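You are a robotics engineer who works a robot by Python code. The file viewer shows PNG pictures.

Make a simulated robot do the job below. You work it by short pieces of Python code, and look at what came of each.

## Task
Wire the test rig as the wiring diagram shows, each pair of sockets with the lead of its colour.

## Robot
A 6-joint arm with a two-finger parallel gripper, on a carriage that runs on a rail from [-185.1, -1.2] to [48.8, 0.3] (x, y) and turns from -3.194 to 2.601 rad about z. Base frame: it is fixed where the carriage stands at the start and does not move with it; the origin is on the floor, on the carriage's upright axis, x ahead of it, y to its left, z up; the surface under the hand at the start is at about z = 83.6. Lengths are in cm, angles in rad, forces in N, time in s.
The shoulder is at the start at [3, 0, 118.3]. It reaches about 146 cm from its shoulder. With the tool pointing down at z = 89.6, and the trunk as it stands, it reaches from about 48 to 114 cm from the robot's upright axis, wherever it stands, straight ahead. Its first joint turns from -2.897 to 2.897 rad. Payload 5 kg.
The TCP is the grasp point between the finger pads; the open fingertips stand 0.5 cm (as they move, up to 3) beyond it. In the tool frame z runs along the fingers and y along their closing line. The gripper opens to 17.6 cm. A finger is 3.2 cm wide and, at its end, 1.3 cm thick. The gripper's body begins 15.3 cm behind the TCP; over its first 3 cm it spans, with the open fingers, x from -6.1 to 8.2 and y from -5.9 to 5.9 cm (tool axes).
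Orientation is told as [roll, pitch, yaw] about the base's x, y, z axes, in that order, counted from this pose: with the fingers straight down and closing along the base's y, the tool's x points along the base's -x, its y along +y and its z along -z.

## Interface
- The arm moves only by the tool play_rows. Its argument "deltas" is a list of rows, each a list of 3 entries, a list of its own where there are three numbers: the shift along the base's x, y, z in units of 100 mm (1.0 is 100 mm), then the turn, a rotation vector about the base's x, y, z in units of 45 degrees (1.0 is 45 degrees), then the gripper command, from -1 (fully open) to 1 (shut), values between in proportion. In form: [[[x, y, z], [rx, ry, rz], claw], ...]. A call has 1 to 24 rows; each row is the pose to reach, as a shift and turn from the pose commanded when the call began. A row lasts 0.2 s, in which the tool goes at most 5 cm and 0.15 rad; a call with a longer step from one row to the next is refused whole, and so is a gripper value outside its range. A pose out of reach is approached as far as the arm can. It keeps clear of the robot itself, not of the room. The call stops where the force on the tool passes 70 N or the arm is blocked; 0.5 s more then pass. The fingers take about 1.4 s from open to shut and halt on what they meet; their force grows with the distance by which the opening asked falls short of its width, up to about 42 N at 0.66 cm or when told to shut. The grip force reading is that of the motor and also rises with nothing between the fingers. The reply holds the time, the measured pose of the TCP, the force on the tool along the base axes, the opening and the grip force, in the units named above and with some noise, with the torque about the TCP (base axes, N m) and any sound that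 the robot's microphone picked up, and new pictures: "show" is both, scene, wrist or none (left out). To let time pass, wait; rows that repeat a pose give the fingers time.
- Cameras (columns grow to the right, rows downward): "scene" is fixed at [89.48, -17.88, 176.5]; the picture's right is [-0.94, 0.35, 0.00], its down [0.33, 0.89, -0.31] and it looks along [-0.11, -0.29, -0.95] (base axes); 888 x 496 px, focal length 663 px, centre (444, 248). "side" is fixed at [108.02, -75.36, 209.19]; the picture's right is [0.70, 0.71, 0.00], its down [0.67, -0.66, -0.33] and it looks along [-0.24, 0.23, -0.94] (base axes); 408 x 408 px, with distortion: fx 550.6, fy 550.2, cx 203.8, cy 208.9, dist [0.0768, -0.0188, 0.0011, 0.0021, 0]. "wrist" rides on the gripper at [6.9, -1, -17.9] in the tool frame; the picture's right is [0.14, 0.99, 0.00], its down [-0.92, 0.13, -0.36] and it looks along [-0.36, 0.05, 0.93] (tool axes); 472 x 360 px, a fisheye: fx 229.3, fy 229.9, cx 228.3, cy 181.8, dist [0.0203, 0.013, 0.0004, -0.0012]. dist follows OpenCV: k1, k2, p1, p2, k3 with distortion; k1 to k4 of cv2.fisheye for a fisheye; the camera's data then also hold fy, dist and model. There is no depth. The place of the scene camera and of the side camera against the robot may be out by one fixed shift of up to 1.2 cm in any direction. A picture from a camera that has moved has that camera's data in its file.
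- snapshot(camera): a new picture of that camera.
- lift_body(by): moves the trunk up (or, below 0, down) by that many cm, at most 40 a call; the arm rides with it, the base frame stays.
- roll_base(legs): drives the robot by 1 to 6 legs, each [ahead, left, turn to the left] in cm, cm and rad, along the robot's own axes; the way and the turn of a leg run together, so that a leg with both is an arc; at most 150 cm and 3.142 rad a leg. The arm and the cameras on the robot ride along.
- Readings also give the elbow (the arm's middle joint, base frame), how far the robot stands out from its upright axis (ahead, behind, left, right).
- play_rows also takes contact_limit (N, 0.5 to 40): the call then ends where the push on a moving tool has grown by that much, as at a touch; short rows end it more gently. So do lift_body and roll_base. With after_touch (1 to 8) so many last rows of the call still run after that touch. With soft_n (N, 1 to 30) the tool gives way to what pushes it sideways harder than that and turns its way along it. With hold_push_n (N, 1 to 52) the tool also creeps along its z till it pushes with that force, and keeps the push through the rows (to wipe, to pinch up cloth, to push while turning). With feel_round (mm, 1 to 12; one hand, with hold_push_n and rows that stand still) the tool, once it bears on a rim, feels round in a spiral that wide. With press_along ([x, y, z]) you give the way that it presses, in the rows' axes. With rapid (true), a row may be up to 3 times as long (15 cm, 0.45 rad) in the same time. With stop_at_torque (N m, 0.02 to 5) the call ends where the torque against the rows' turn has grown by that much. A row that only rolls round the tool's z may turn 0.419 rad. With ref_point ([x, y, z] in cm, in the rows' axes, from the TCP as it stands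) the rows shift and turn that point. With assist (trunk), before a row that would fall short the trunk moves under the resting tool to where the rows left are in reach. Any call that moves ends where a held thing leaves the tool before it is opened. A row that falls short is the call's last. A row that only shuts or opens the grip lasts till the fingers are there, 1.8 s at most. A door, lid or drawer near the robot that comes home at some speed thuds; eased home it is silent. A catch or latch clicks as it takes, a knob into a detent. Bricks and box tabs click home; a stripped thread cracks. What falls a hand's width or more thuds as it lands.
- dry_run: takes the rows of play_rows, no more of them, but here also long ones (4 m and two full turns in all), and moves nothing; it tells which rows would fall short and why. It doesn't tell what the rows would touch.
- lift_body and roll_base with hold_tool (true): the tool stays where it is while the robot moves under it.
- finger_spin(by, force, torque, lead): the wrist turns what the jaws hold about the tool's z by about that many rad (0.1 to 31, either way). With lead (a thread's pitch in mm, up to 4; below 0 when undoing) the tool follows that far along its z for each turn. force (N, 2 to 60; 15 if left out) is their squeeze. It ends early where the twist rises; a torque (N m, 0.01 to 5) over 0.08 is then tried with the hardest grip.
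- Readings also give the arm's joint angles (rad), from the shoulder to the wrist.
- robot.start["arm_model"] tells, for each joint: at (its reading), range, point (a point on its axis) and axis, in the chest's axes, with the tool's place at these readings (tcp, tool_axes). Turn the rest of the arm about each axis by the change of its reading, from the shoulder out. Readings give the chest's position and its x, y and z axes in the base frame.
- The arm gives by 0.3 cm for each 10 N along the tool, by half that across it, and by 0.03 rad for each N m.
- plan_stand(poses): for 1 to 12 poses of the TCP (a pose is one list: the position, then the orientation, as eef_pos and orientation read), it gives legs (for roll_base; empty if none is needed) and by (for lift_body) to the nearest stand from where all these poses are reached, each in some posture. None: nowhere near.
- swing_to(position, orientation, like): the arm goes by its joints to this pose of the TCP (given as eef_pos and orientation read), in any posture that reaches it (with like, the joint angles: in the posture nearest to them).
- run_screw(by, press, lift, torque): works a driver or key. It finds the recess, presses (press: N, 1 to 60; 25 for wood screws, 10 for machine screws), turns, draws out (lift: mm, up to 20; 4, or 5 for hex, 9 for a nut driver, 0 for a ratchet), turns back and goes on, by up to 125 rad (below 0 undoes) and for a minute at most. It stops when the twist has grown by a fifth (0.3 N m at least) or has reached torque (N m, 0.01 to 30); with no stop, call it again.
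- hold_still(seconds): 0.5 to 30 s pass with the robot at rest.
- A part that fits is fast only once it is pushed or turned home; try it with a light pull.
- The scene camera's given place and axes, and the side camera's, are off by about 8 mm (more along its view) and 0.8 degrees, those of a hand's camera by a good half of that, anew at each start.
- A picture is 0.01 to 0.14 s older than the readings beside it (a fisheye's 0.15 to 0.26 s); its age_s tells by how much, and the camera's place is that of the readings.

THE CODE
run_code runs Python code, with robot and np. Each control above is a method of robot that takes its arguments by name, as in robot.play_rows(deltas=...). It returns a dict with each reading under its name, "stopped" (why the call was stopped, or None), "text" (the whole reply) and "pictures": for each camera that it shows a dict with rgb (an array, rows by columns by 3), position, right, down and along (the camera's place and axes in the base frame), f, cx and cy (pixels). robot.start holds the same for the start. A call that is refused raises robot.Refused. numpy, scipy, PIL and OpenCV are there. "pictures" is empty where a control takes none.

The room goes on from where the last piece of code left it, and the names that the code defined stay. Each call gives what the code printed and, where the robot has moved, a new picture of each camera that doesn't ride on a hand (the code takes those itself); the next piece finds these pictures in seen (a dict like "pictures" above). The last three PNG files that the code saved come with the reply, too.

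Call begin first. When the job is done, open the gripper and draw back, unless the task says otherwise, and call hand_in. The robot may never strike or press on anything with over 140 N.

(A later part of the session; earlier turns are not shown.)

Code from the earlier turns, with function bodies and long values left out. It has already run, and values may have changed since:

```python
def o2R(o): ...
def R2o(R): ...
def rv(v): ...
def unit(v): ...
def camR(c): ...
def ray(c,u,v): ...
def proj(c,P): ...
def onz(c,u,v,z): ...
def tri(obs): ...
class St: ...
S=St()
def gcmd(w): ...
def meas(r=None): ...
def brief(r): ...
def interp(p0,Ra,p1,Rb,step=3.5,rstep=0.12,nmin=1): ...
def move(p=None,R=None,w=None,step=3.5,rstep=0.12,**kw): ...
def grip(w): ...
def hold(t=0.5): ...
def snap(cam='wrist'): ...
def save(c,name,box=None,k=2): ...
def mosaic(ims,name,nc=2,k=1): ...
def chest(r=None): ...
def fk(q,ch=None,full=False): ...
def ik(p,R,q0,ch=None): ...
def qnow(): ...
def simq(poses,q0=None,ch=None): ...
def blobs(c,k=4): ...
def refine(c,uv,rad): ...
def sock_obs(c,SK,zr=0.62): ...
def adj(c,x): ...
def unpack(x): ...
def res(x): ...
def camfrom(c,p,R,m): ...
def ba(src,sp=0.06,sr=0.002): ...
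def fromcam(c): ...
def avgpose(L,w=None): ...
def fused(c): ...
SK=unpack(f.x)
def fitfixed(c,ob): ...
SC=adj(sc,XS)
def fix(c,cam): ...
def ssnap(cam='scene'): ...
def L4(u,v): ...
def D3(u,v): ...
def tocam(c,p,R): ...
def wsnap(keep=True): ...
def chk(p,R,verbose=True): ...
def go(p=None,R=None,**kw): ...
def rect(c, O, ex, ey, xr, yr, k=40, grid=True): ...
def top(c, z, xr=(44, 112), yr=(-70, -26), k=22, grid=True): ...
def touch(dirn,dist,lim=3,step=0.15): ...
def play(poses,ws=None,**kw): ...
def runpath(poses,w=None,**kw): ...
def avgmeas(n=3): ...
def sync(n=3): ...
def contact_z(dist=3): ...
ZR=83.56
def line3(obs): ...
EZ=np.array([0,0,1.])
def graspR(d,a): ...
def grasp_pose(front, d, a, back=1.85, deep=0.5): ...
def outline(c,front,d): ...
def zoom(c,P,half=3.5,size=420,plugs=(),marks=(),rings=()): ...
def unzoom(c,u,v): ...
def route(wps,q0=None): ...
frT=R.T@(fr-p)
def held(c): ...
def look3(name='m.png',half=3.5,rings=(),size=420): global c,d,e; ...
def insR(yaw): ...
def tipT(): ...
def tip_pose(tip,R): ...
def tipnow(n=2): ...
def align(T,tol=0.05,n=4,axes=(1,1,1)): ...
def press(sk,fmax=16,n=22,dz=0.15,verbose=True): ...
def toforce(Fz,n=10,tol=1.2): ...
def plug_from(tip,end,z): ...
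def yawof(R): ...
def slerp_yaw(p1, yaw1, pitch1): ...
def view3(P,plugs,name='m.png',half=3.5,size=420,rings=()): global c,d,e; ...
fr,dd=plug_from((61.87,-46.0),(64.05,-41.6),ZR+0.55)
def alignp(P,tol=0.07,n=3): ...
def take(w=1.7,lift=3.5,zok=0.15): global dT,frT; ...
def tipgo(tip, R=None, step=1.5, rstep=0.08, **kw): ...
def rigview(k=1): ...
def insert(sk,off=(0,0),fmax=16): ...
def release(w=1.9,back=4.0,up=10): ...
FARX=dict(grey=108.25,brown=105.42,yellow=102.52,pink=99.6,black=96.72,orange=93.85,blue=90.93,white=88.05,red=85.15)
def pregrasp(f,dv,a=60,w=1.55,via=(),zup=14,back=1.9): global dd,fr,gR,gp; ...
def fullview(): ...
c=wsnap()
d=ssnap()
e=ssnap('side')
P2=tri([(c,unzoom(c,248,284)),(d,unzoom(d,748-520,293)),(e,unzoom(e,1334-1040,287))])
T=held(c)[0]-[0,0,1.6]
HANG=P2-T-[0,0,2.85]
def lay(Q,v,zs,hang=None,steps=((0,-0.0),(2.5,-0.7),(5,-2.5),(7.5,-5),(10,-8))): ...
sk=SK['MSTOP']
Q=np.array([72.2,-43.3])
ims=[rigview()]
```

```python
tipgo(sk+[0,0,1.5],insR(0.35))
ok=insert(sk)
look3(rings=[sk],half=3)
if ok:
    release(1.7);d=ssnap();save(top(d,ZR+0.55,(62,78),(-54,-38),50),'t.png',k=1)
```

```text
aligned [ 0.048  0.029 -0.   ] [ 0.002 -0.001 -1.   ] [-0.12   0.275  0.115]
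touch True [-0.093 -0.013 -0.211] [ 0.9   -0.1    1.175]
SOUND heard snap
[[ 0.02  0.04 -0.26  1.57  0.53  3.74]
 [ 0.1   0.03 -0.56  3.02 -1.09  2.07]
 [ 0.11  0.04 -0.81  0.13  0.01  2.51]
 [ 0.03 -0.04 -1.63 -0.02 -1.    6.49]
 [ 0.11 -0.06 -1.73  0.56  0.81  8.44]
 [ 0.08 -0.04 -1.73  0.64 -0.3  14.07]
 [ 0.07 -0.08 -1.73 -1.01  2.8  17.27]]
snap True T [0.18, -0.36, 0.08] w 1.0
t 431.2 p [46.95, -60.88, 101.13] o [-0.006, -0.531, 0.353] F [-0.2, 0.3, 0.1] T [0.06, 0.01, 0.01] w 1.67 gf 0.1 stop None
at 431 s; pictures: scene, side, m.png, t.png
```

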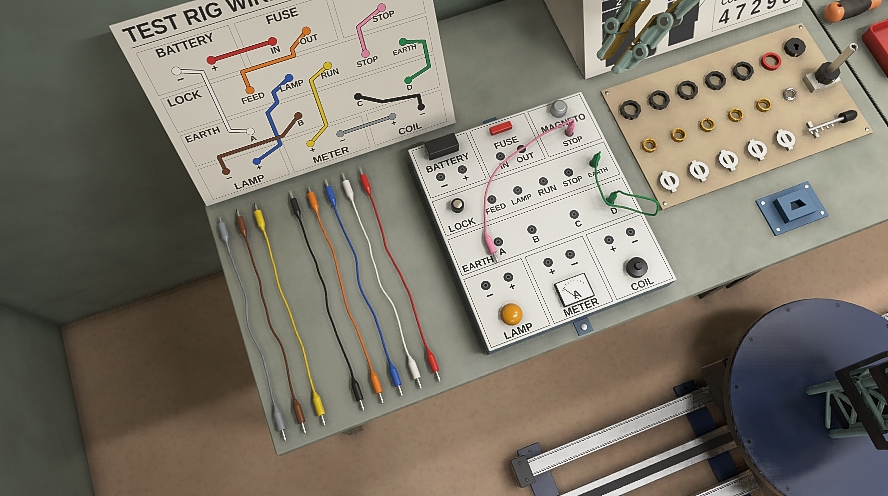

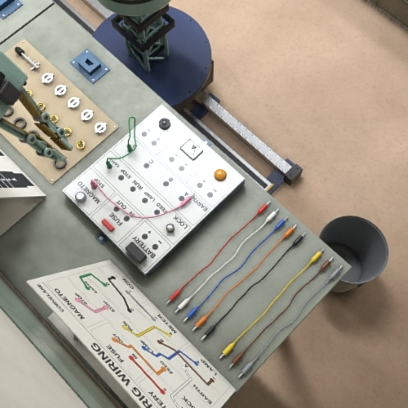

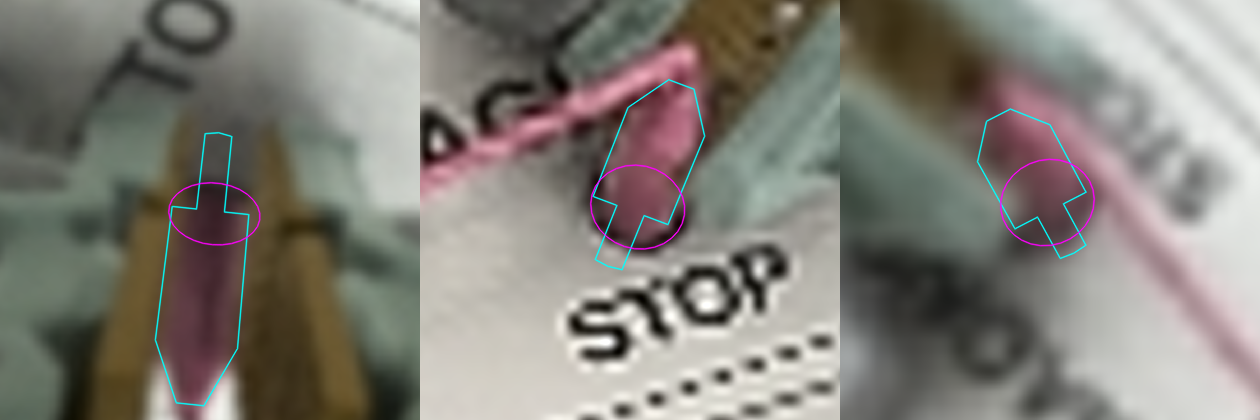

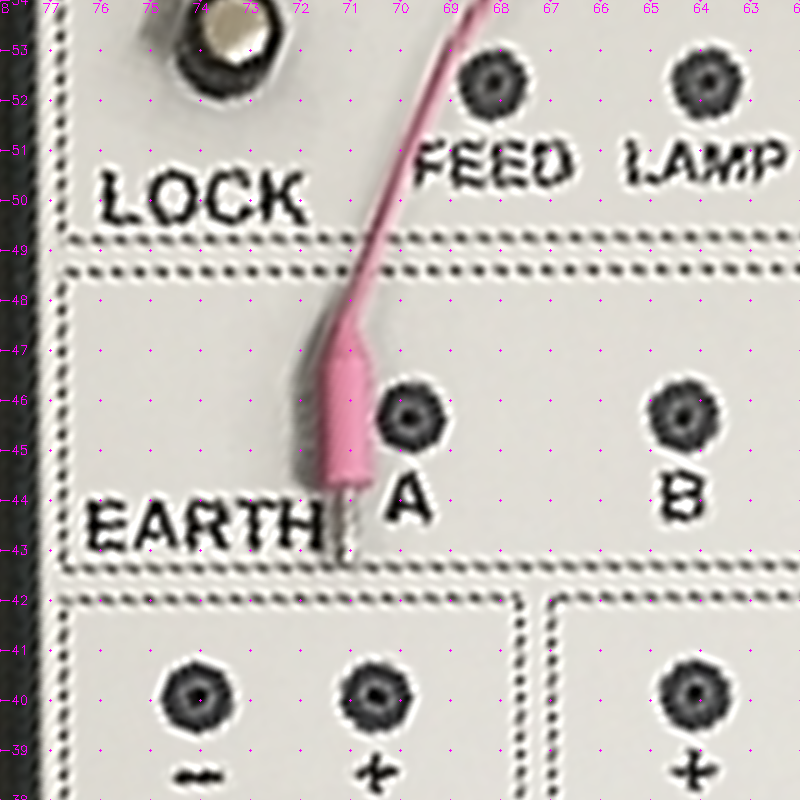

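```python
def boxpts(x,y,z,st=0.5):
    g=[np.linspace(a,b,max(2,int((b-a)/st)+1)) for a,b in (x,y,z)]
    P=np.stack(np.meshgrid(*g,indexing='ij'),-1);m=np.ones(P.shape[:3],bool);m[1:-1,1:-1,1:-1]=False
    return P[m]
def handpts(w):
    h=w/2;L=[]
    fp=[boxpts((-1.6,1.6),(h,h+1.3),(-1.8,2.9),0.35),boxpts((-0.75,0.75),(h+1.3,h+1.9),(-1,1.8),0.35),boxpts((-1.7,1.7),(h+0.7,h+2.8),(-2.75,-0.65),0.35),boxpts((-1.6,1.6),(h,h+2.4),(-6,-1.8)),boxpts((-1.7,1.7),(h+0.7,h+2.9),(-8,-5.9))]
    q=boxpts((-1.6,1.6),(0,1.7),(-15,-8));q[:,1]+=h+1.1+(3.4-h-1.1)*(-8-q[:,2])/7;fp.append(q)
    fp=np.vstack(fp);fp=np.vstack([fp,fp*[1,-1,1]])
    body=np.vstack([boxpts((-4.2,4.2),(-5.9,5.9),(-26,-15.3),1),boxpts((-6.1,-4),(-3.5,3.5),(-20.5,-15.8),1),boxpts((5,8.6),(-2.7,0.7),(-21.7,-17.4),1)])
    u=np.random.RandomState(0).randn(300,3);u/=np.linalg.norm(u,axis=1)[:,None]
    return fp,np.vstack([body,u*7+[0,0,-33.3]])
SEATED={'LEARTH':'green','D':'green','MSTOP':'pink'}
def sd_box(P,lo,hi):
    q=np.maximum(np.array(lo)-P,P-np.array(hi));return np.linalg.norm(np.maximum(q,0),axis=1)+np.minimum(q.max(1),0)
def sd_cyl(P,x,y,r,zt):
    q=np.c_[np.hypot(P[:,0]-x,P[:,1]-y)-r,P[:,2]-zt];return np.linalg.norm(np.maximum(q,0),axis=1)+np.minimum(q.max(1),0)
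def sd_card(P,x0,x1,y0):
    s_=unit([0,-0.585,1]);n_=unit([0,1,0.585]);Q=P-[0,y0,80]
    return sd_box(np.c_[P[:,0],Q@s_,Q@n_],(x0,0,-15),(x1,30.3,0))
def clear(p,R,w=None,skip=()):
    fp,bp=handpts(S.w if w is None else w) if not(hasattr(S,'hp') and S.hp[0]==w) else S.hp[1];S.hp=(w,(fp,bp))
    Pf=p+fp@R.T;Pb=p+bp@R.T;P=np.vstack([Pf,Pb]);o={}
    o['card']=sd_card(P,67.7,110,-68.4).min();o['card2']=sd_card(P,0,44,-68.8).min();o['wall']=P[:,1].min()+88.5
    o['rig_body']=sd_box(Pb,(47.3,-64.9,70),(77.3,-30.9,ZR)).min();o['table_body']=Pb[:,2].min()-80
    o['rig']=sd_box(Pf,(47.3,-64.9,70),(77.3,-30.9,ZR)).min()
    o['lock']=sd_cyl(P,73.55,-52.5,1.0,86.4).min();o['lamp']=sd_cyl(P,72.2,-34.7,1.7,86.2).min();o['coil']=sd_cyl(P,52.1,-34.8,1.5,86.2).min();o['magneto']=sd_cyl(P,52.2,-63.3,1.2,85.8).min()
    o['battery']=sd_box(P,(70,-64.4,80),(74.6,-62.2,85.4)).min();o['fuse']=sd_box(P,(60.6,-63.7,80),(63.9,-62.7,84.5)).min();o['meter']=sd_box(P,(59.7,-36.7,80),(64.7,-32.9,84.1)).min()
    for k in SEATED:
        if k not in skip:o[k]=min(sd_cyl(P,*SK[k][:2],0.55,ZR+2.6).min(),sd_cyl(P,*SK[k][:2],0.25,ZR+4.0).min())
    return {k:round(float(v),2) for k,v in sorted(o.items(),key=lambda kv:kv[1])}
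def top3(o,n=4): return list(o.items())[:n]
fr=np.array([71.12,-44.3,ZR+0.55]);dd=unit([0.02,1,0])
for a,b in [(60,1.9),(56,2.0),(52,2.15),(48,2.3)]:
    g=grasp_pose(fr,dd,np.radians(a),b);print(a,top3(clear(*g,1.6)))
pregrasp(fr,dd,a=52,back=2.15,w=1.6,via=[((56,-50,103),o2R((0,0,0.35))),((66,-46,103),o2R((0,0.2,-0.7)))])
```

```text
60 [('card', -2.51), ('rig', 0.04), ('lock', 0.3), ('battery', 3.65)]
56 [('card', -0.25), ('rig', 0.03), ('lock', 0.52), ('battery', 4.92)]
52 [('rig', 0.03), ('lock', 0.79), ('card', 2.01), ('battery', 6.16)]
48 [('rig', 0.03), ('lock', 1.09), ('card', 4.23), ('battery', 7.36)]
[ 0.     0.908 -1.591] [0.831 1.229 1.091 0.574 1.57  0.529] 0.3325704675988801 0.24537573599058948
at 444 s; pictures: scene, side, m.png
```

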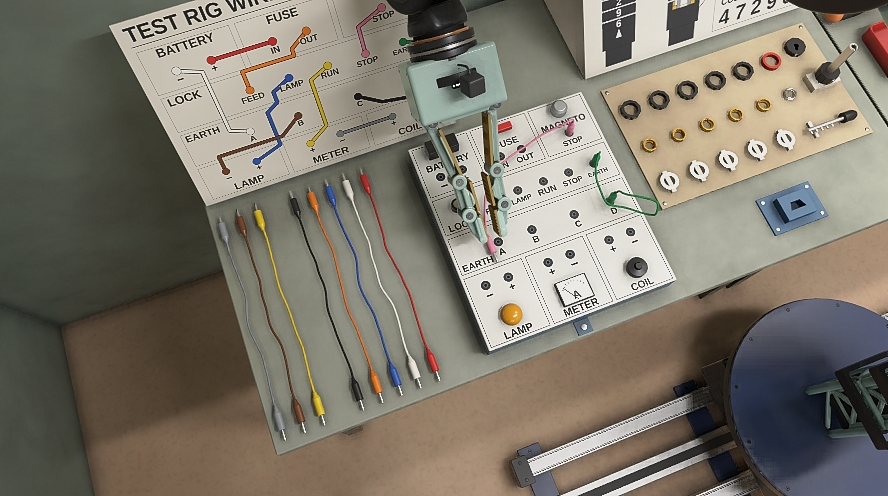

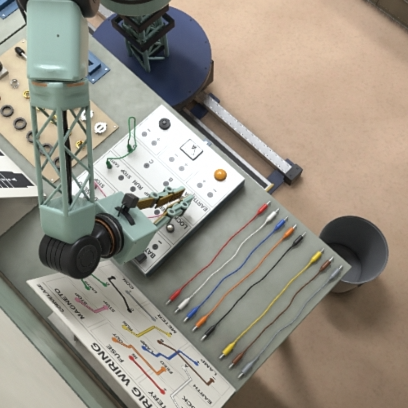

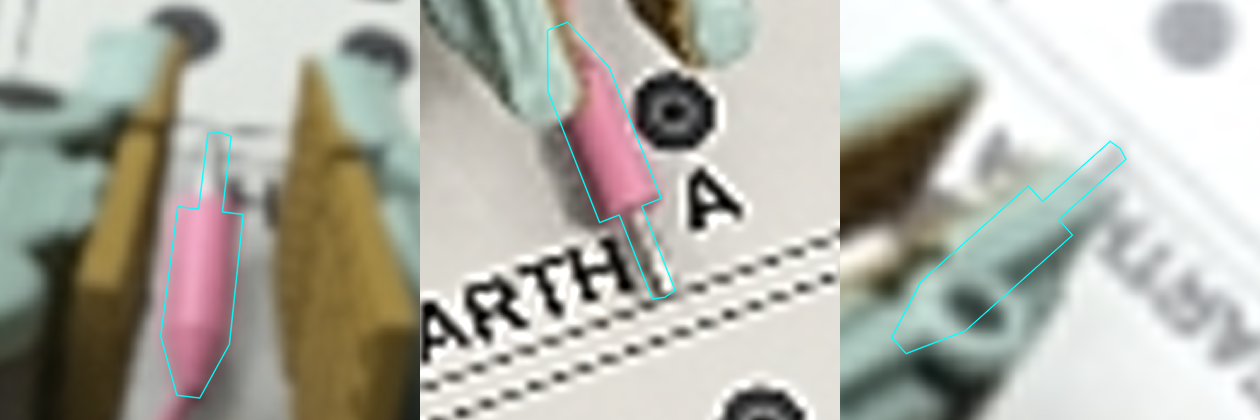

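```python
def tipgo(tip,R=None,step=1.5,rstep=0.08,minclear=0.3,**kw):
    R=S.R if R is None else R
    ps=[(t-Rr@tipT(),Rr) for t,Rr in interp(S.p+S.R@tipT(),S.R,np.array(tip,float),R,step,rstep)]
    q=simq(ps);assert q['ok'] and q['marg'].min()>0.03 and q['dq']<0.7,q
    for p_,R_ in ps[::2]+ps[-1:]:
        o=top3(clear(p_,R_,1.1),1)[0];assert o[1]>minclear,(o,p_)
    r=runpath(ps,**kw);assert not r['stopped'];return r
def twoview(P=(52,-52,86),half=16,size=380):
    return np.vstack([zoom(ssnap(),P,half,size),zoom(ssnap('side'),P,half,size)])
if take(1.6):
    look3()
    ims=[]
    tipgo((66,-48,93),insR(-1.57))
    tipgo((56,-54,103),contact_limit=4);ims.append(twoview())
    tipgo((44,-53,101),contact_limit=4);ims.append(twoview())
    tipgo((37,-52,93),contact_limit=4);ims.append(twoview())
    tipgo((37,-52,86),contact_limit=4);ims.append(twoview())
    mosaic(ims,'d.png',4,1)
```

```text
touch True [-0.083  0.02  -0.03 ] [-0.012 -0.084  0.032] [0.025 0.105 0.06 ]
t 454.1 p [71.09, -47.72, 86.62] o [0.011, 0.91, -1.582] F [0.5, 0.4, 0.6] T [-0.02, 0.03, 0.01] w 1.01 gf 41.7 stop None mean force: [-0.64, -0.2, 0.37]
[0.088 0.    4.231] [0.614 0.    0.789] [ 0.035 -0.04   0.23 ]
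t 457.0 p [71.04, -47.52, 90.16] o [0.011, 0.908, -1.582] F [0.0, 0.2, -0.2] T [-0.03, -0.02, -0.03] w 1.01 gf 41.5 stop None
Traceback (most recent call last):
  File "code43", line 16, in <module>
    tipgo((37,-52,93),contact_limit=4);ims.append(twoview())
    ~~~~~^^^^^^^^^^^^^^^^^^^^^^^^^^^^^
  File "code43", line 4, in tipgo
    q=simq(ps);assert q['ok'] and q['marg'].min()>0.03 and q['dq']<0.7,q
                      ^^^^^^^^^^^^^^^^^^^^^^^^^^^^^^^^^^^^^^^^^^^^^^^^
AssertionError: {'ok': True, 'marg': array([ 2.154,  1.501,  0.026,  0.628,  1.374, -0.083]), 'dq': np.float64(0.06537472570813474), 'q5': np.float64(0.52), 'q': array([ 0.708,  0.558,  2.54 , -2.235,  0.633,  3.085])}
at 474 s; pictures: scene, side, m.png
```

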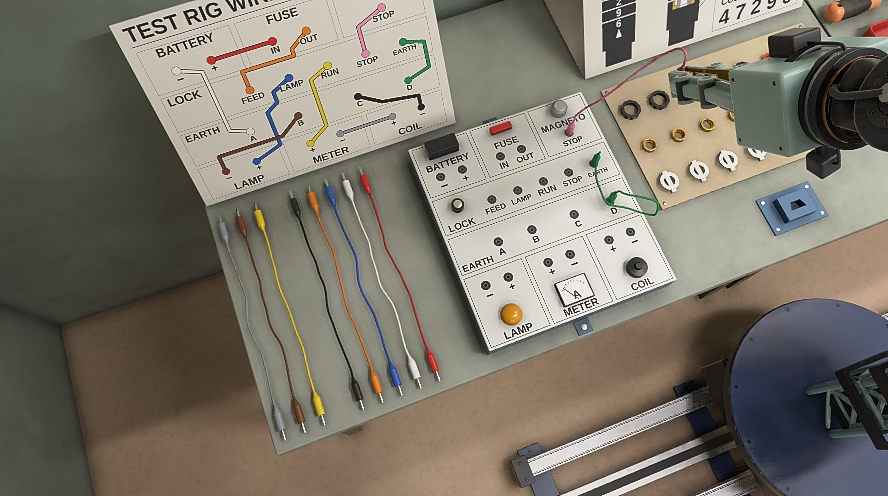

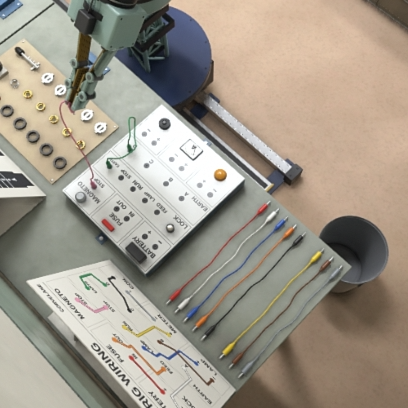

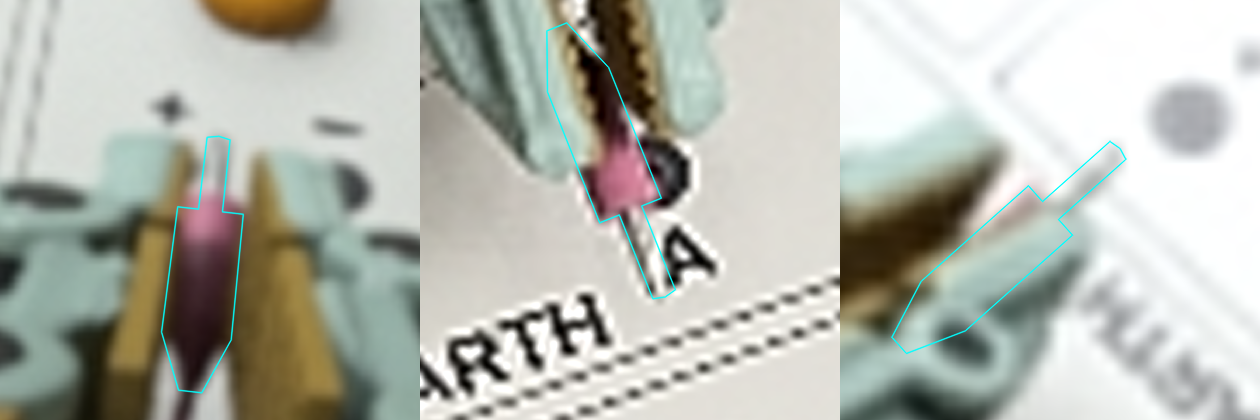

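```python
def feas(wps):
    return route([tip_pose(t,R) for t,R in wps])
for y in [-1.57,-1.9,-2.2,-2.5]:
    print(y,feas([((40,-55,94),insR(y)),((38.5,-55,85.5),insR(y)),((50,-50,88),insR(y)),(SK['LSTOP'],insR(y))]))
ims=[twoview()]
tipgo((40,-55,94),insR(-2.0),contact_limit=4);ims.append(twoview())
tipgo((38.5,-55,85.5),contact_limit=4);ims.append(twoview())
tipgo((45,-50,86),contact_limit=4);ims.append(twoview())
tipgo((48,-49.3,88.7),contact_limit=4);tipgo((54,-49.3,88.7),contact_limit=4);ims.append(twoview())
mosaic(ims,'d.png',5,1)
```

```text
-1.57 {'ok': True, 'marg': array([ 2.127,  1.269,  0.084,  0.498,  1.302, -0.213]), 'dq': np.float64(0.12712958086697057), 'q5': np.float64(0.52), 'q': array([ 0.518,  0.79 ,  2.219, -1.925,  0.605,  2.938])}
-1.9 {'ok': True, 'marg': array([ 2.202,  1.235,  0.18 ,  1.039,  1.342, -0.042]), 'dq': np.float64(0.1061565989051716), 'q5': np.float64(0.52), 'q': array([ 0.479,  0.824,  2.059, -1.386,  0.666,  2.72 ])}
-2.2 {'ok': True, 'marg': array([2.222, 1.191, 0.18 , 1.099, 1.212, 0.155]), 'dq': np.float64(0.12314393351648945), 'q5': np.float64(0.52), 'q': array([ 0.479,  0.868,  1.897, -1.016,  0.795,  2.606])}
-2.5 {'ok': True, 'marg': array([2.208, 1.14 , 0.18 , 1.099, 1.05 , 0.273]), 'dq': np.float64(0.15533725401015386), 'q5': np.float64(0.52), 'q': array([ 0.504,  0.919,  1.731, -0.753,  0.957,  2.587])}
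Traceback (most recent call last):
  File "code44", line 7, in <module>
    tipgo((38.5,-55,85.5),contact_limit=4);ims.append(twoview())
    ~~~~~^^^^^^^^^^^^^^^^^^^^^^^^^^^^^^^^^
  File "code43", line 4, in tipgo
    q=simq(ps);assert q['ok'] and q['marg'].min()>0.03 and q['dq']<0.7,q
                      ^^^^^^^^^^^^^^^^^^^^^^^^^^^^^^^^^^^^^^^^^^^^^^^^
AssertionError: {'ok': True, 'marg': array([2.213, 1.316, 0.27 , 1.204, 1.356, 0.027]), 'dq': np.float64(0.048960734968496844), 'q5': np.float64(0.643134097400616), 'q': array([ 0.649,  0.744,  2.296, -1.658,  0.645,  2.975])}
at 478 s; pictures: scene, side
```

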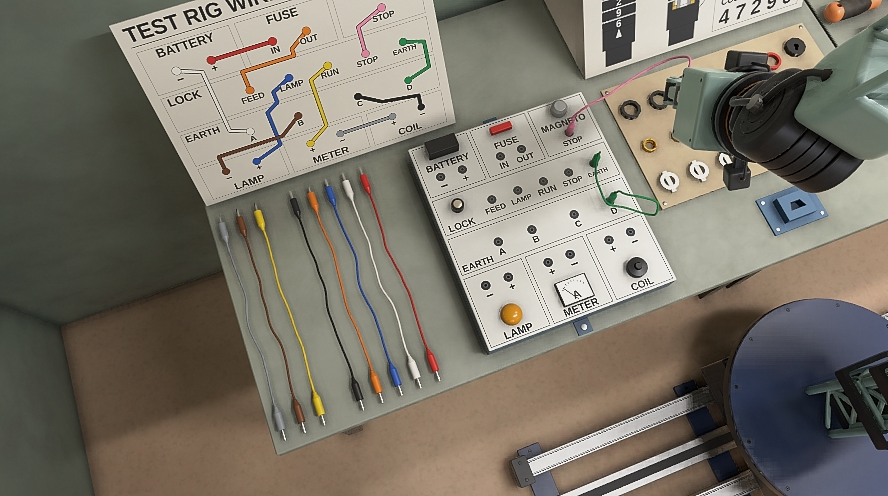

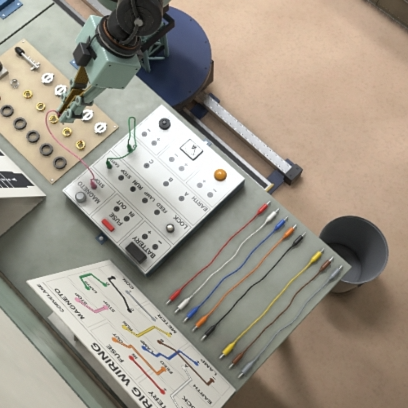

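```python
ims=[]
tipgo((39.5,-55,86),insR(-2.35),contact_limit=4);ims.append(twoview())
tipgo((45,-53,86),contact_limit=4);ims.append(twoview())
tipgo((46,-53,88.9),contact_limit=4);tipgo((51,-54,88.9),contact_limit=4);ims.append(twoview())
sk=SK['LSTOP']
tipgo((55.1,-53,88.9),insR(-2.1),contact_limit=4);tipgo(sk+[0,0,1.5],contact_limit=4);ims.append(twoview())
mosaic(ims,'d.png',4,1)
look3(rings=[sk],half=4)
```

```text
at 493 s; pictures: scene, side, d.png, m.png
```

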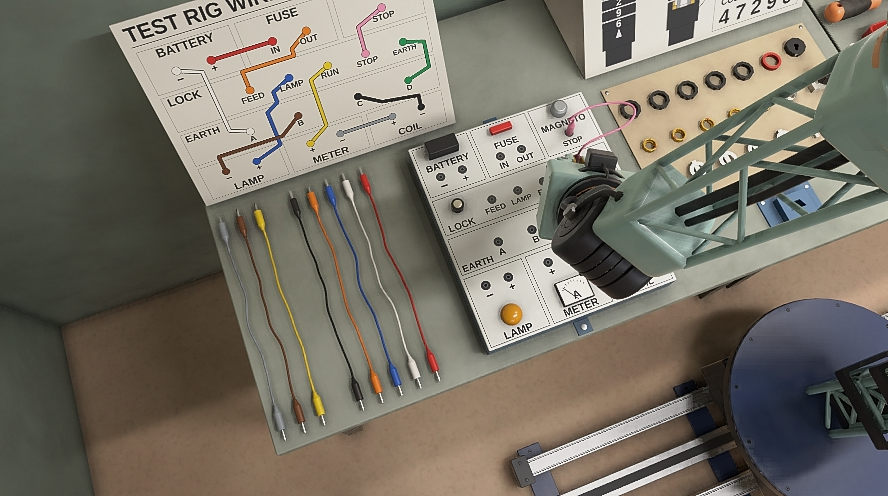

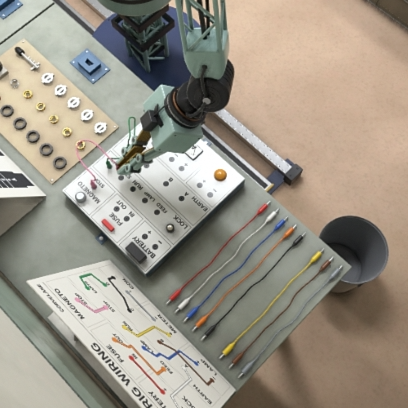

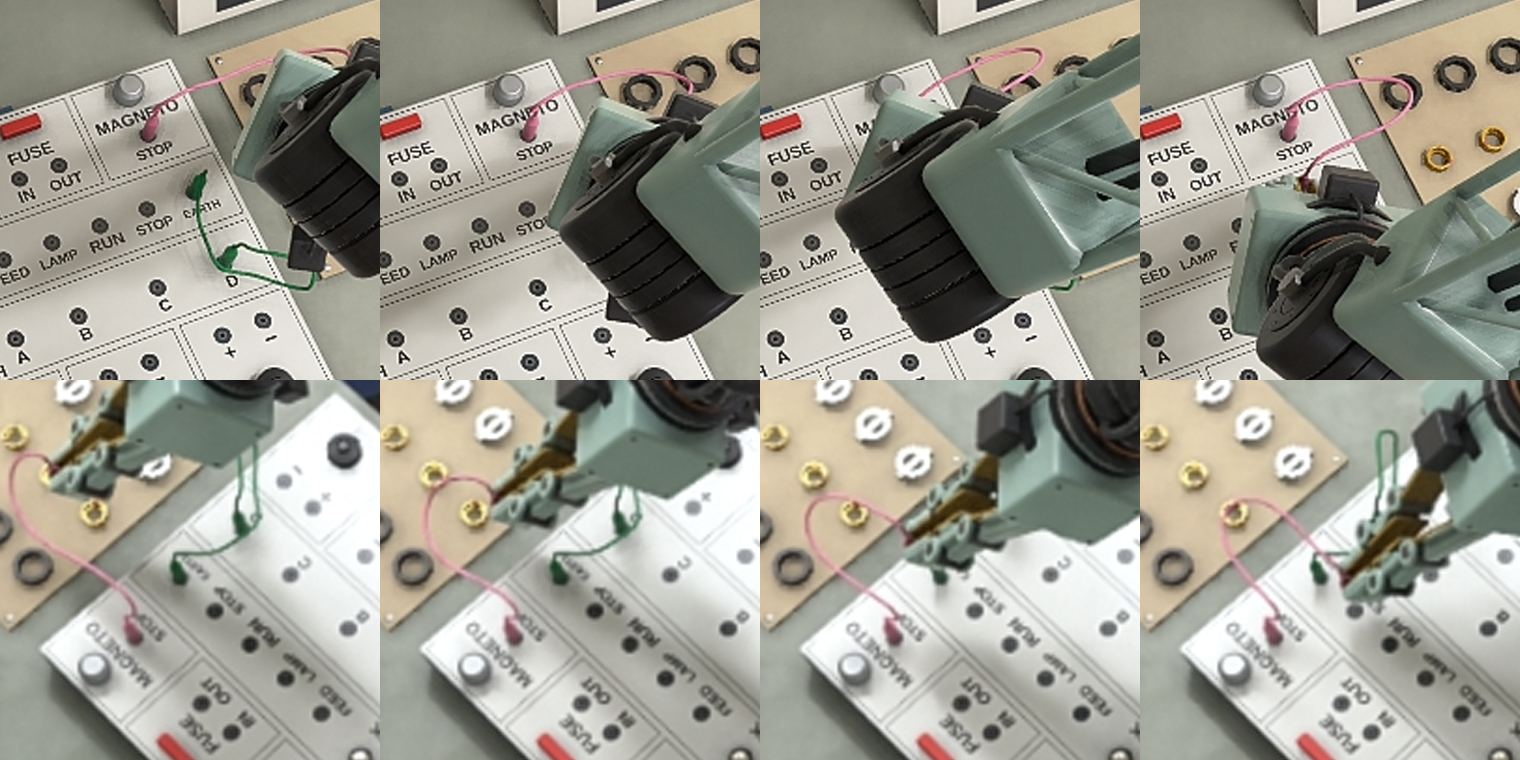

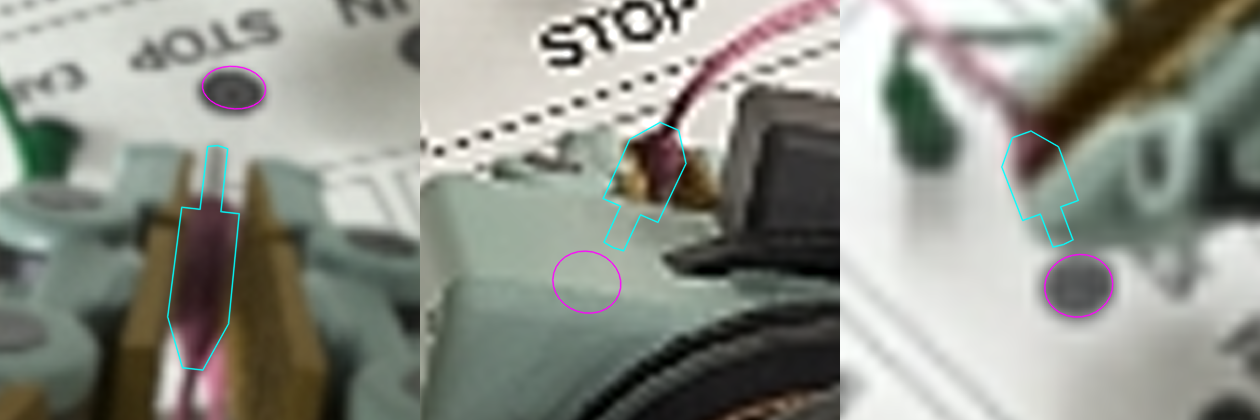

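```python
print(top3(clear(*tip_pose(sk-[0,0,1.6],S.R),1.8)))
ok=insert(sk)
look3('i.png',rings=[sk],half=3)
if ok:
    release(1.7);SEATED['LSTOP']='pink'
    pregrasp((FARX['black'],-64.62,80.55),(0.003,-1,0),via=[((68,-46,103),o2R((0,0,-1.0))),((75,-48,103),o2R((0,0.3,0.3))),((80,-48,102),o2R((0,0.5,1.57)))])
```

```text
[('rig', 0.13), ('LEARTH', 1.7), ('D', 2.57), ('MSTOP', 5.85)]
aligned [-0.057  0.026  0.   ] [ 0.006 -0.003 -1.   ] [ 0.195  0.125 -0.145]
touch True [-0.093  0.247  0.   ] [ 0.13  -0.79   2.325]
SOUND heard snap
[[-0.06  0.17 -0.07 -0.83 -0.76  5.31]
 [-0.02 -0.01 -0.44 -1.05 -2.73  2.02]
 [-0.1  -0.01 -0.79 -0.44 -0.7   1.75]
 [-0.05  0.01 -1.45  0.5   1.18  6.74]
 [ 0.04 -0.   -1.52 -0.2   0.41  9.45]
 [ 0.    0.02 -1.53 -1.72 -2.05 15.68]
 [ 0.01  0.01 -1.55  0.52 -0.91 18.45]]
snap True T [-0.33, 0.19, 0.01] w 1.01
t 526.1 p [58.19, -47.18, 100.74] o [0.0, -0.66, -2.096] F [0.0, -0.4, 0.6] T [0.01, -0.04, 0.02] w 1.7 gf 0.0 stop None
[0.    1.047 1.574] [ 0.332  1.306  1.091 -1.413  0.976 -0.884] 0.56697 0.22210519105036042
at 544 s; pictures: scene, side, i.png, m.png
```

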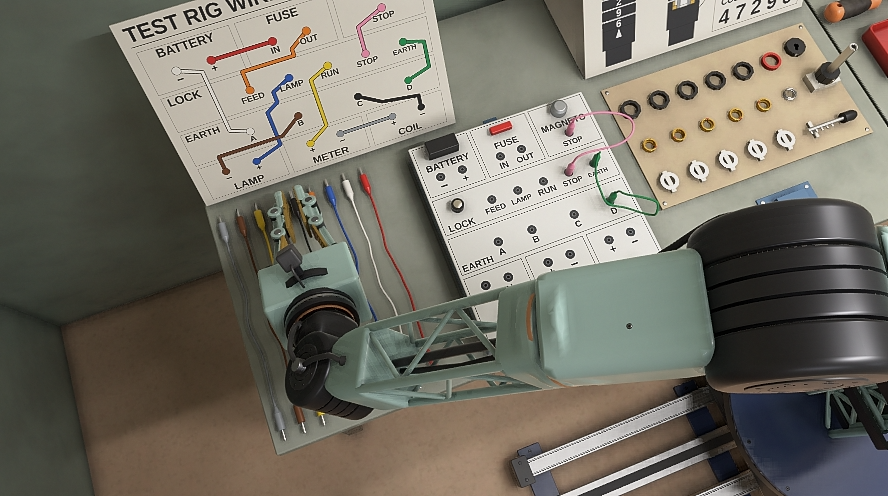

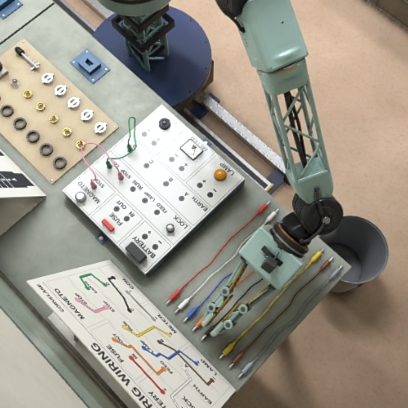

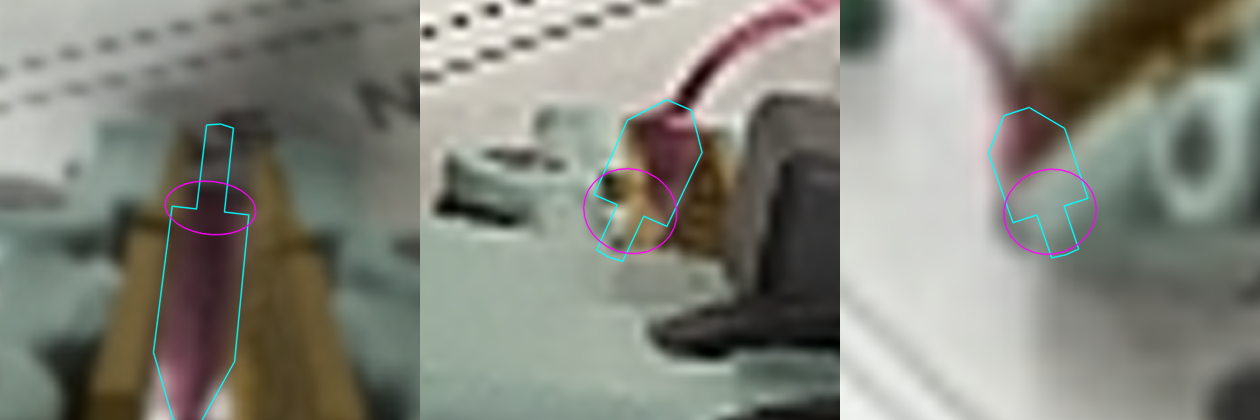

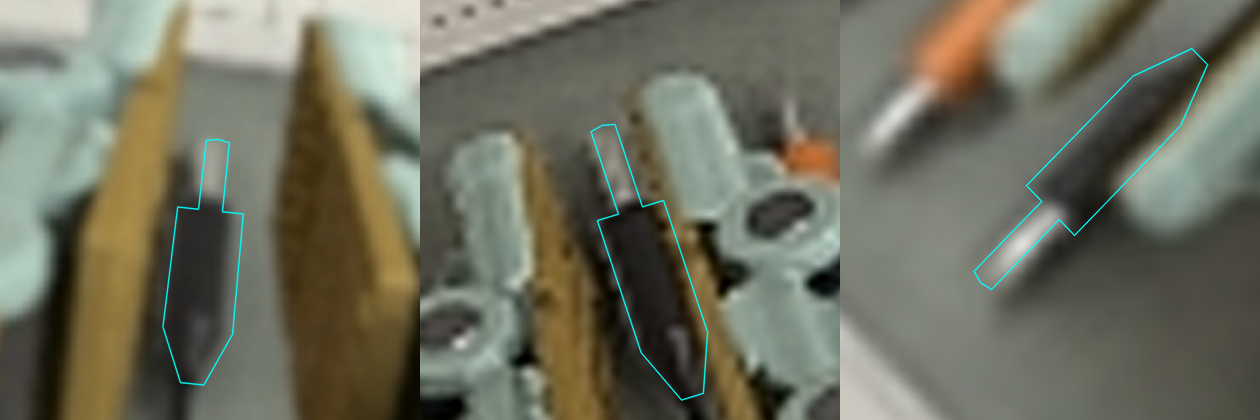

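```python
def lift_lead(x,sgn=1):
    # sgn 1: far plug held, -1: near plug held
    y0=-48
    tipgo((x,y0-10*sgn,93),step=2);tipgo((x,y0-1*sgn,103),step=2);tipgo((x,y0+4*sgn,112),step=2);tipgo((x-2,y0+5*sgn,119),step=2)
def hangvec():
    x=S.R[:,0];return np.r_[-4.45*unit(x[:2]),-22.87]
if take(1.55):
    look3('g.png');lift_lead(fr[0])
    tipgo((82,-44,119));tipgo((73,-48,115),insR(1.57));tipgo((66.5,-55,112),insR(0.5));hold(1.5)
    sk=SK['C'];ims=[rigview()]
    lay((70.3,-53.5),(-0.2,1),ZR,hangvec());ims.append(rigview())
    tipgo((60,-43.5,91),insR(0.9),step=1);ims.append(rigview())
    tipgo(sk+[0,0,1.5],insR(1.3),step=1);ims.append(rigview())
    mosaic(ims,'d.png',4,1.1)
    look3(rings=[sk],half=4);print(top3(clear(*tip_pose(sk-[0,0,1.6],S.R),1.8)))
```

```text
touch True [-0.034 -0.025 -0.037] [-0.02   0.034  0.04 ] [0.04 0.01 0.35]
t 554.4 p [96.82, -61.08, 82.79] o [0.004, 1.044, 1.576] F [-0.6, 0.4, -0.7] T [0.05, 0.0, -0.04] w 1.01 gf 42.1 stop None mean force: [-0.27, -0.07, 0.11]
[-0.191  0.     4.234] [0.503 0.    0.865] [ 0.41  0.03 -0.16]
t 557.2 p [96.77, -61.1, 86.29] o [0.003, 1.042, 1.579] F [0.3, 0.3, 0.0] T [0.01, -0.03, 0.01] w 1.01 gf 42.3 stop None
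[('rig', 0.26), ('D', 1.92), ('LSTOP', 2.16), ('LEARTH', 3.05)]
at 590 s; pictures: scene, side, g.png, d.png, m.png
```

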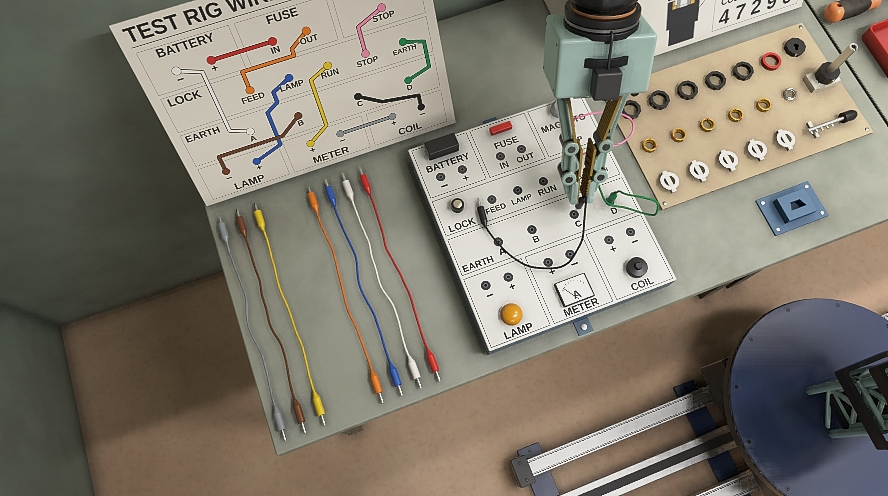

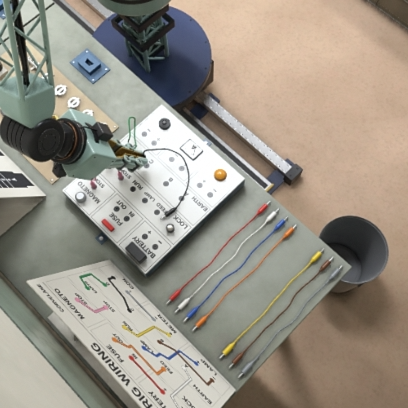

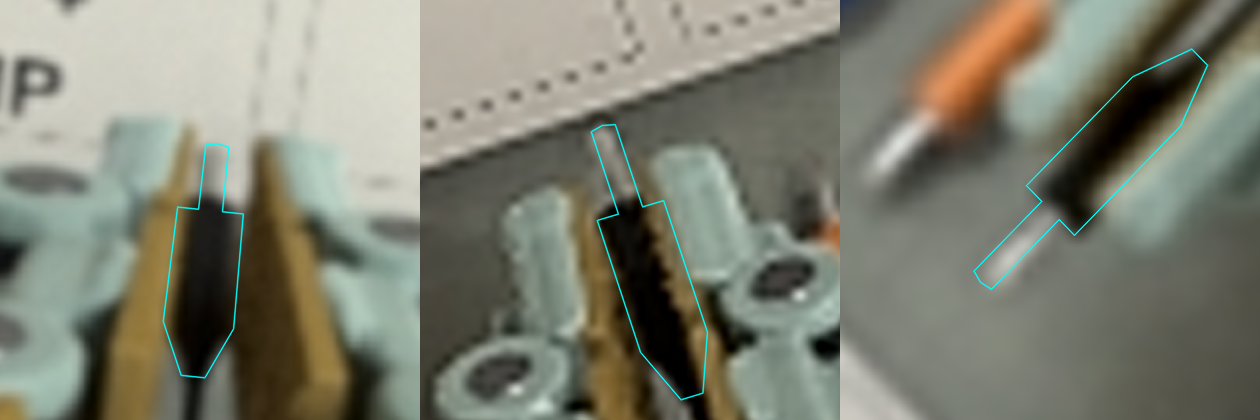

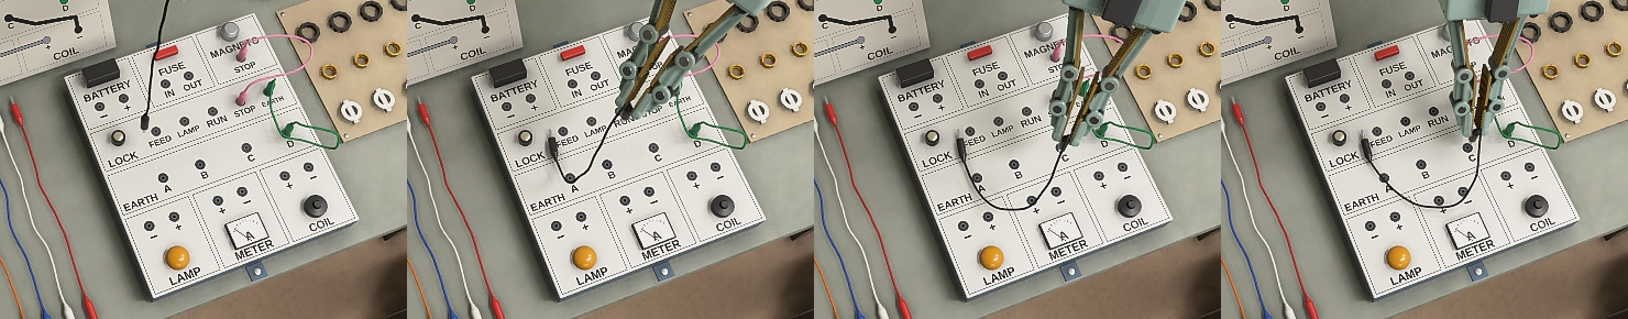

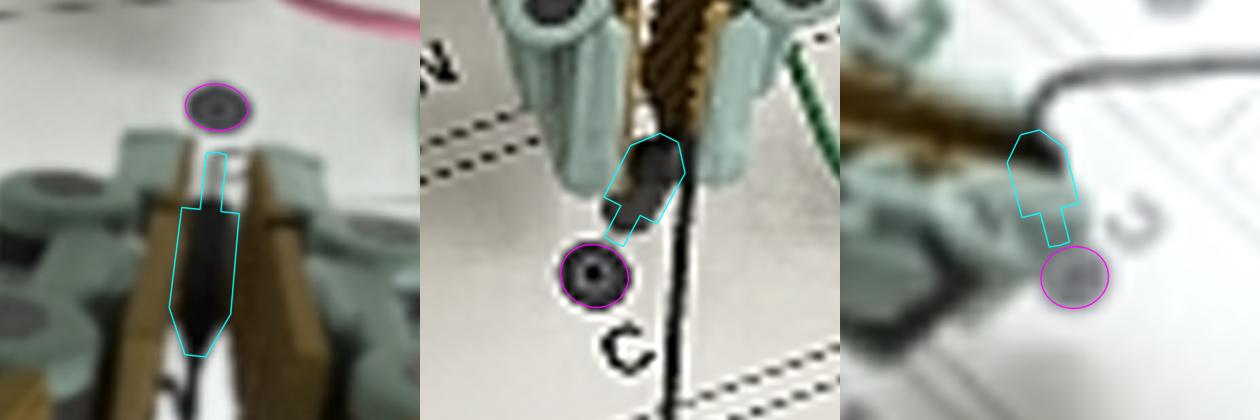

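```python
def insert(sk,off=(0,0),fmax=16):
    T=sk+np.r_[off,0]
    align(T+[0,0,0.9],tol=0.1,n=2)
    move(S.p+[0,0,-0.6],step=0.2,contact_limit=4)
    er,dv,F=align(T+[0,0,0.3],tol=0.07,n=3,axes=(1,1,0));print('aligned',er,dv,F)
    r=touch((0,0,-1),1.2,lim=4,step=0.1);t,dv,F=tipnow(2);print('touch',bool(r['stopped']),t-sk,F)
    if t[2]-sk[2]>-0.15 and np.linalg.norm((t-T)[:2])>0.15:
        move(S.p+np.r_[(T-t)[:2]*0.8,0.05]);t,dv,F=tipnow(1)
    log=[];snapd=None
    for i in range(30):
        lat=np.clip(F[:2]*0.022,-0.1,0.1)*(np.abs(F[:2])>0.8)
        z=-0.15 if np.hypot(*F[:2])<4 else 0
        r=move(S.p+np.r_[lat,z]);t,dv,F=tipnow(1);log.append(np.r_[t-sk,F]);dep=t[2]-sk[2]
        if 'heard' in r or 'heard' in S.last: snapd=dep
        if r['stopped'] or F[2]>(fmax if dep<-0.9 else 10) or dep<-2.0:break
    L=np.round(np.array(log),2);ok=snapd is not None and dep<-1.4
    print(L if len(L)<6 or not ok else L[[0,-5,-3,-2,-1]])
    if ok:
        TT=[];FF=[]
        for i in range(4): r=hold(0.5);TT.append(r['ft_torque']);FF.append(r['mean force'])
        TT=np.mean(TT,0);FF=np.mean(FF,0);rr=(S.R@frT)/100
        print('snap at',round(snapd,2),'torque',TT[:2],'if all on plug',np.cross(rr,FF)[:2],'w',S.last['gripper_width'])
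    return ok
ok=insert(sk)
look3('i.png',rings=[sk],half=3)
if ok:
    release(1.7);SEATED['C']='black';d=ssnap();save(top(d,ZR+0.55,(62,78),(-58,-42),50),'t.png',k=1)
```

```text
aligned [-0.098 -0.034  0.   ] [ 0.     0.003 -1.   ] [-0.12  0.09  0.15]
touch False [-0.03  -0.065 -0.789] [0.39  0.555 2.27 ]
SOUND heard snap
[[-0.02  0.1  -0.96  1.38  2.28  1.79]
 [-0.01 -0.07 -1.44 -2.11 -1.16  6.53]
 [ 0.02 -0.04 -1.56  0.53  0.52  8.63]
 [ 0.07 -0.   -1.58  1.17  1.35 15.07]
 [ 0.03 -0.05 -1.54 -0.89  0.04 20.23]]
snap at -1.53 torque [ 0.412 -0.105] if all on plug [ 0.443 -0.116] w 1.01
t 625.1 p [55.67, -51.15, 101.21] o [-0.003, -0.53, 1.294] F [-0.4, -0.2, -0.6] T [0.0, 0.04, 0.04] w 1.67 gf 0.1 stop None
at 625 s; pictures: scene, side, i.png, t.png
```

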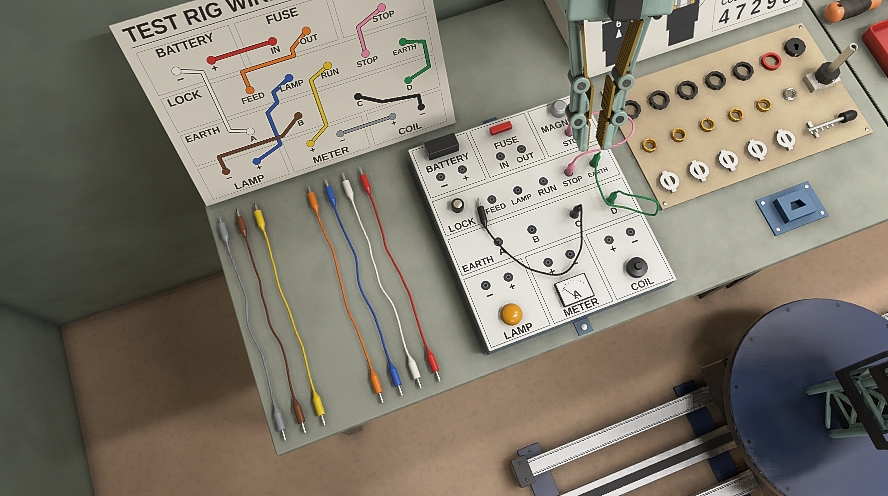

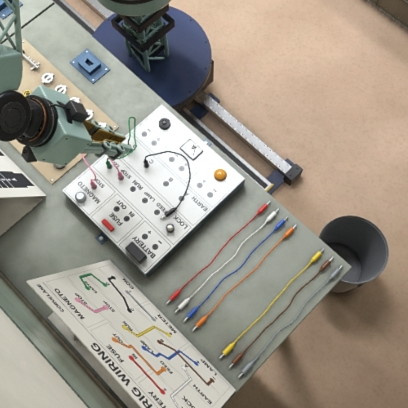

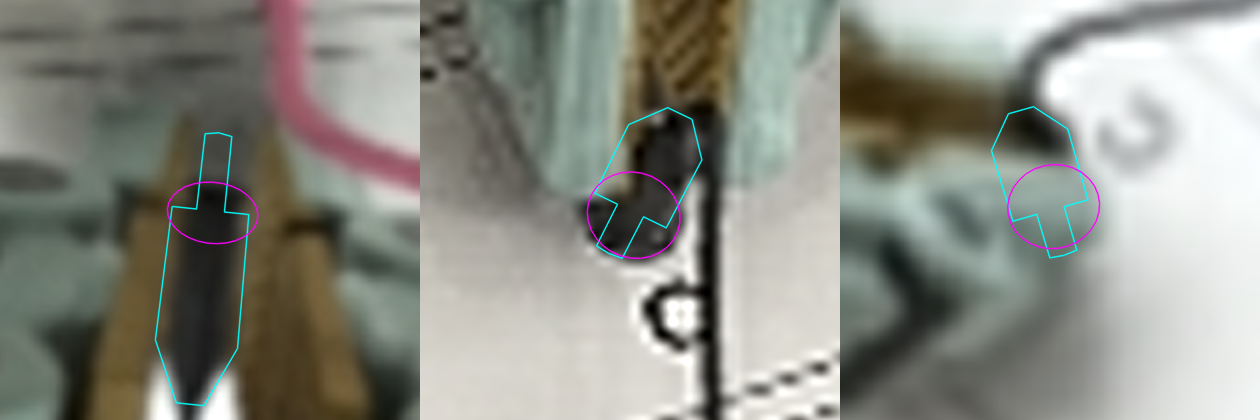

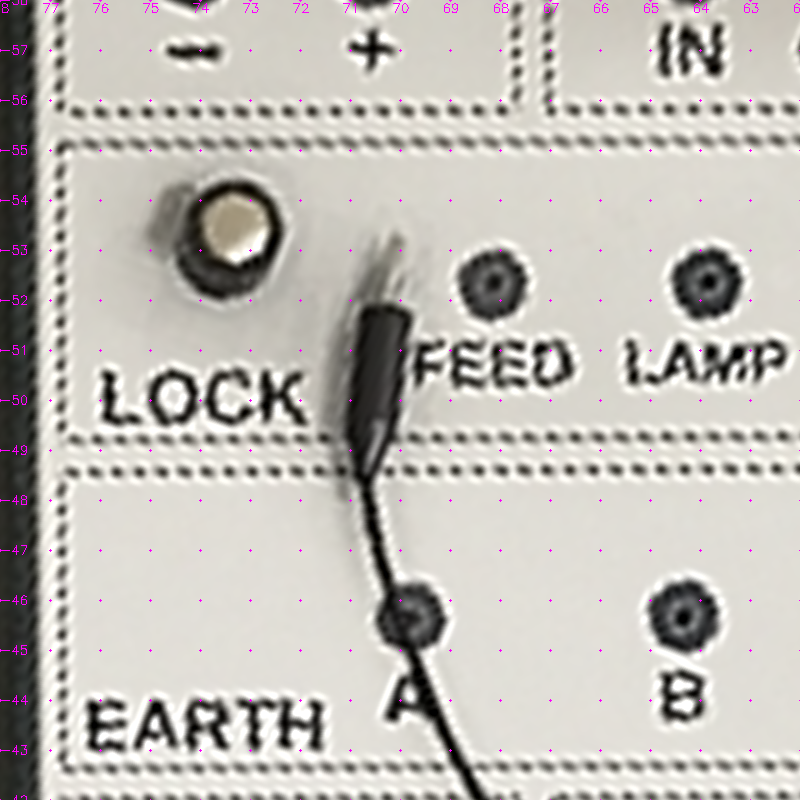

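```python
fr=np.array([70.3,-51.8,ZR+0.55]);dd=unit([-0.125,-0.992,0])
print(top3(clear(*grasp_pose(fr,dd,np.radians(60),1.9),1.6)))
pregrasp(fr,dd,w=1.6,via=[((64,-48,101),o2R((0,0.3,1.4)))])
```

```text
[('rig', 0.04), ('lock', 0.34), ('lamp', 3.18), ('rig_body', 5.49)]
[-0.     1.047  1.445] [ 0.27   1.036  1.859 -1.569  1.029 -0.286] 0.4729700000000001 0.2415528682330974
at 635 s; pictures: scene, side, m.png
```

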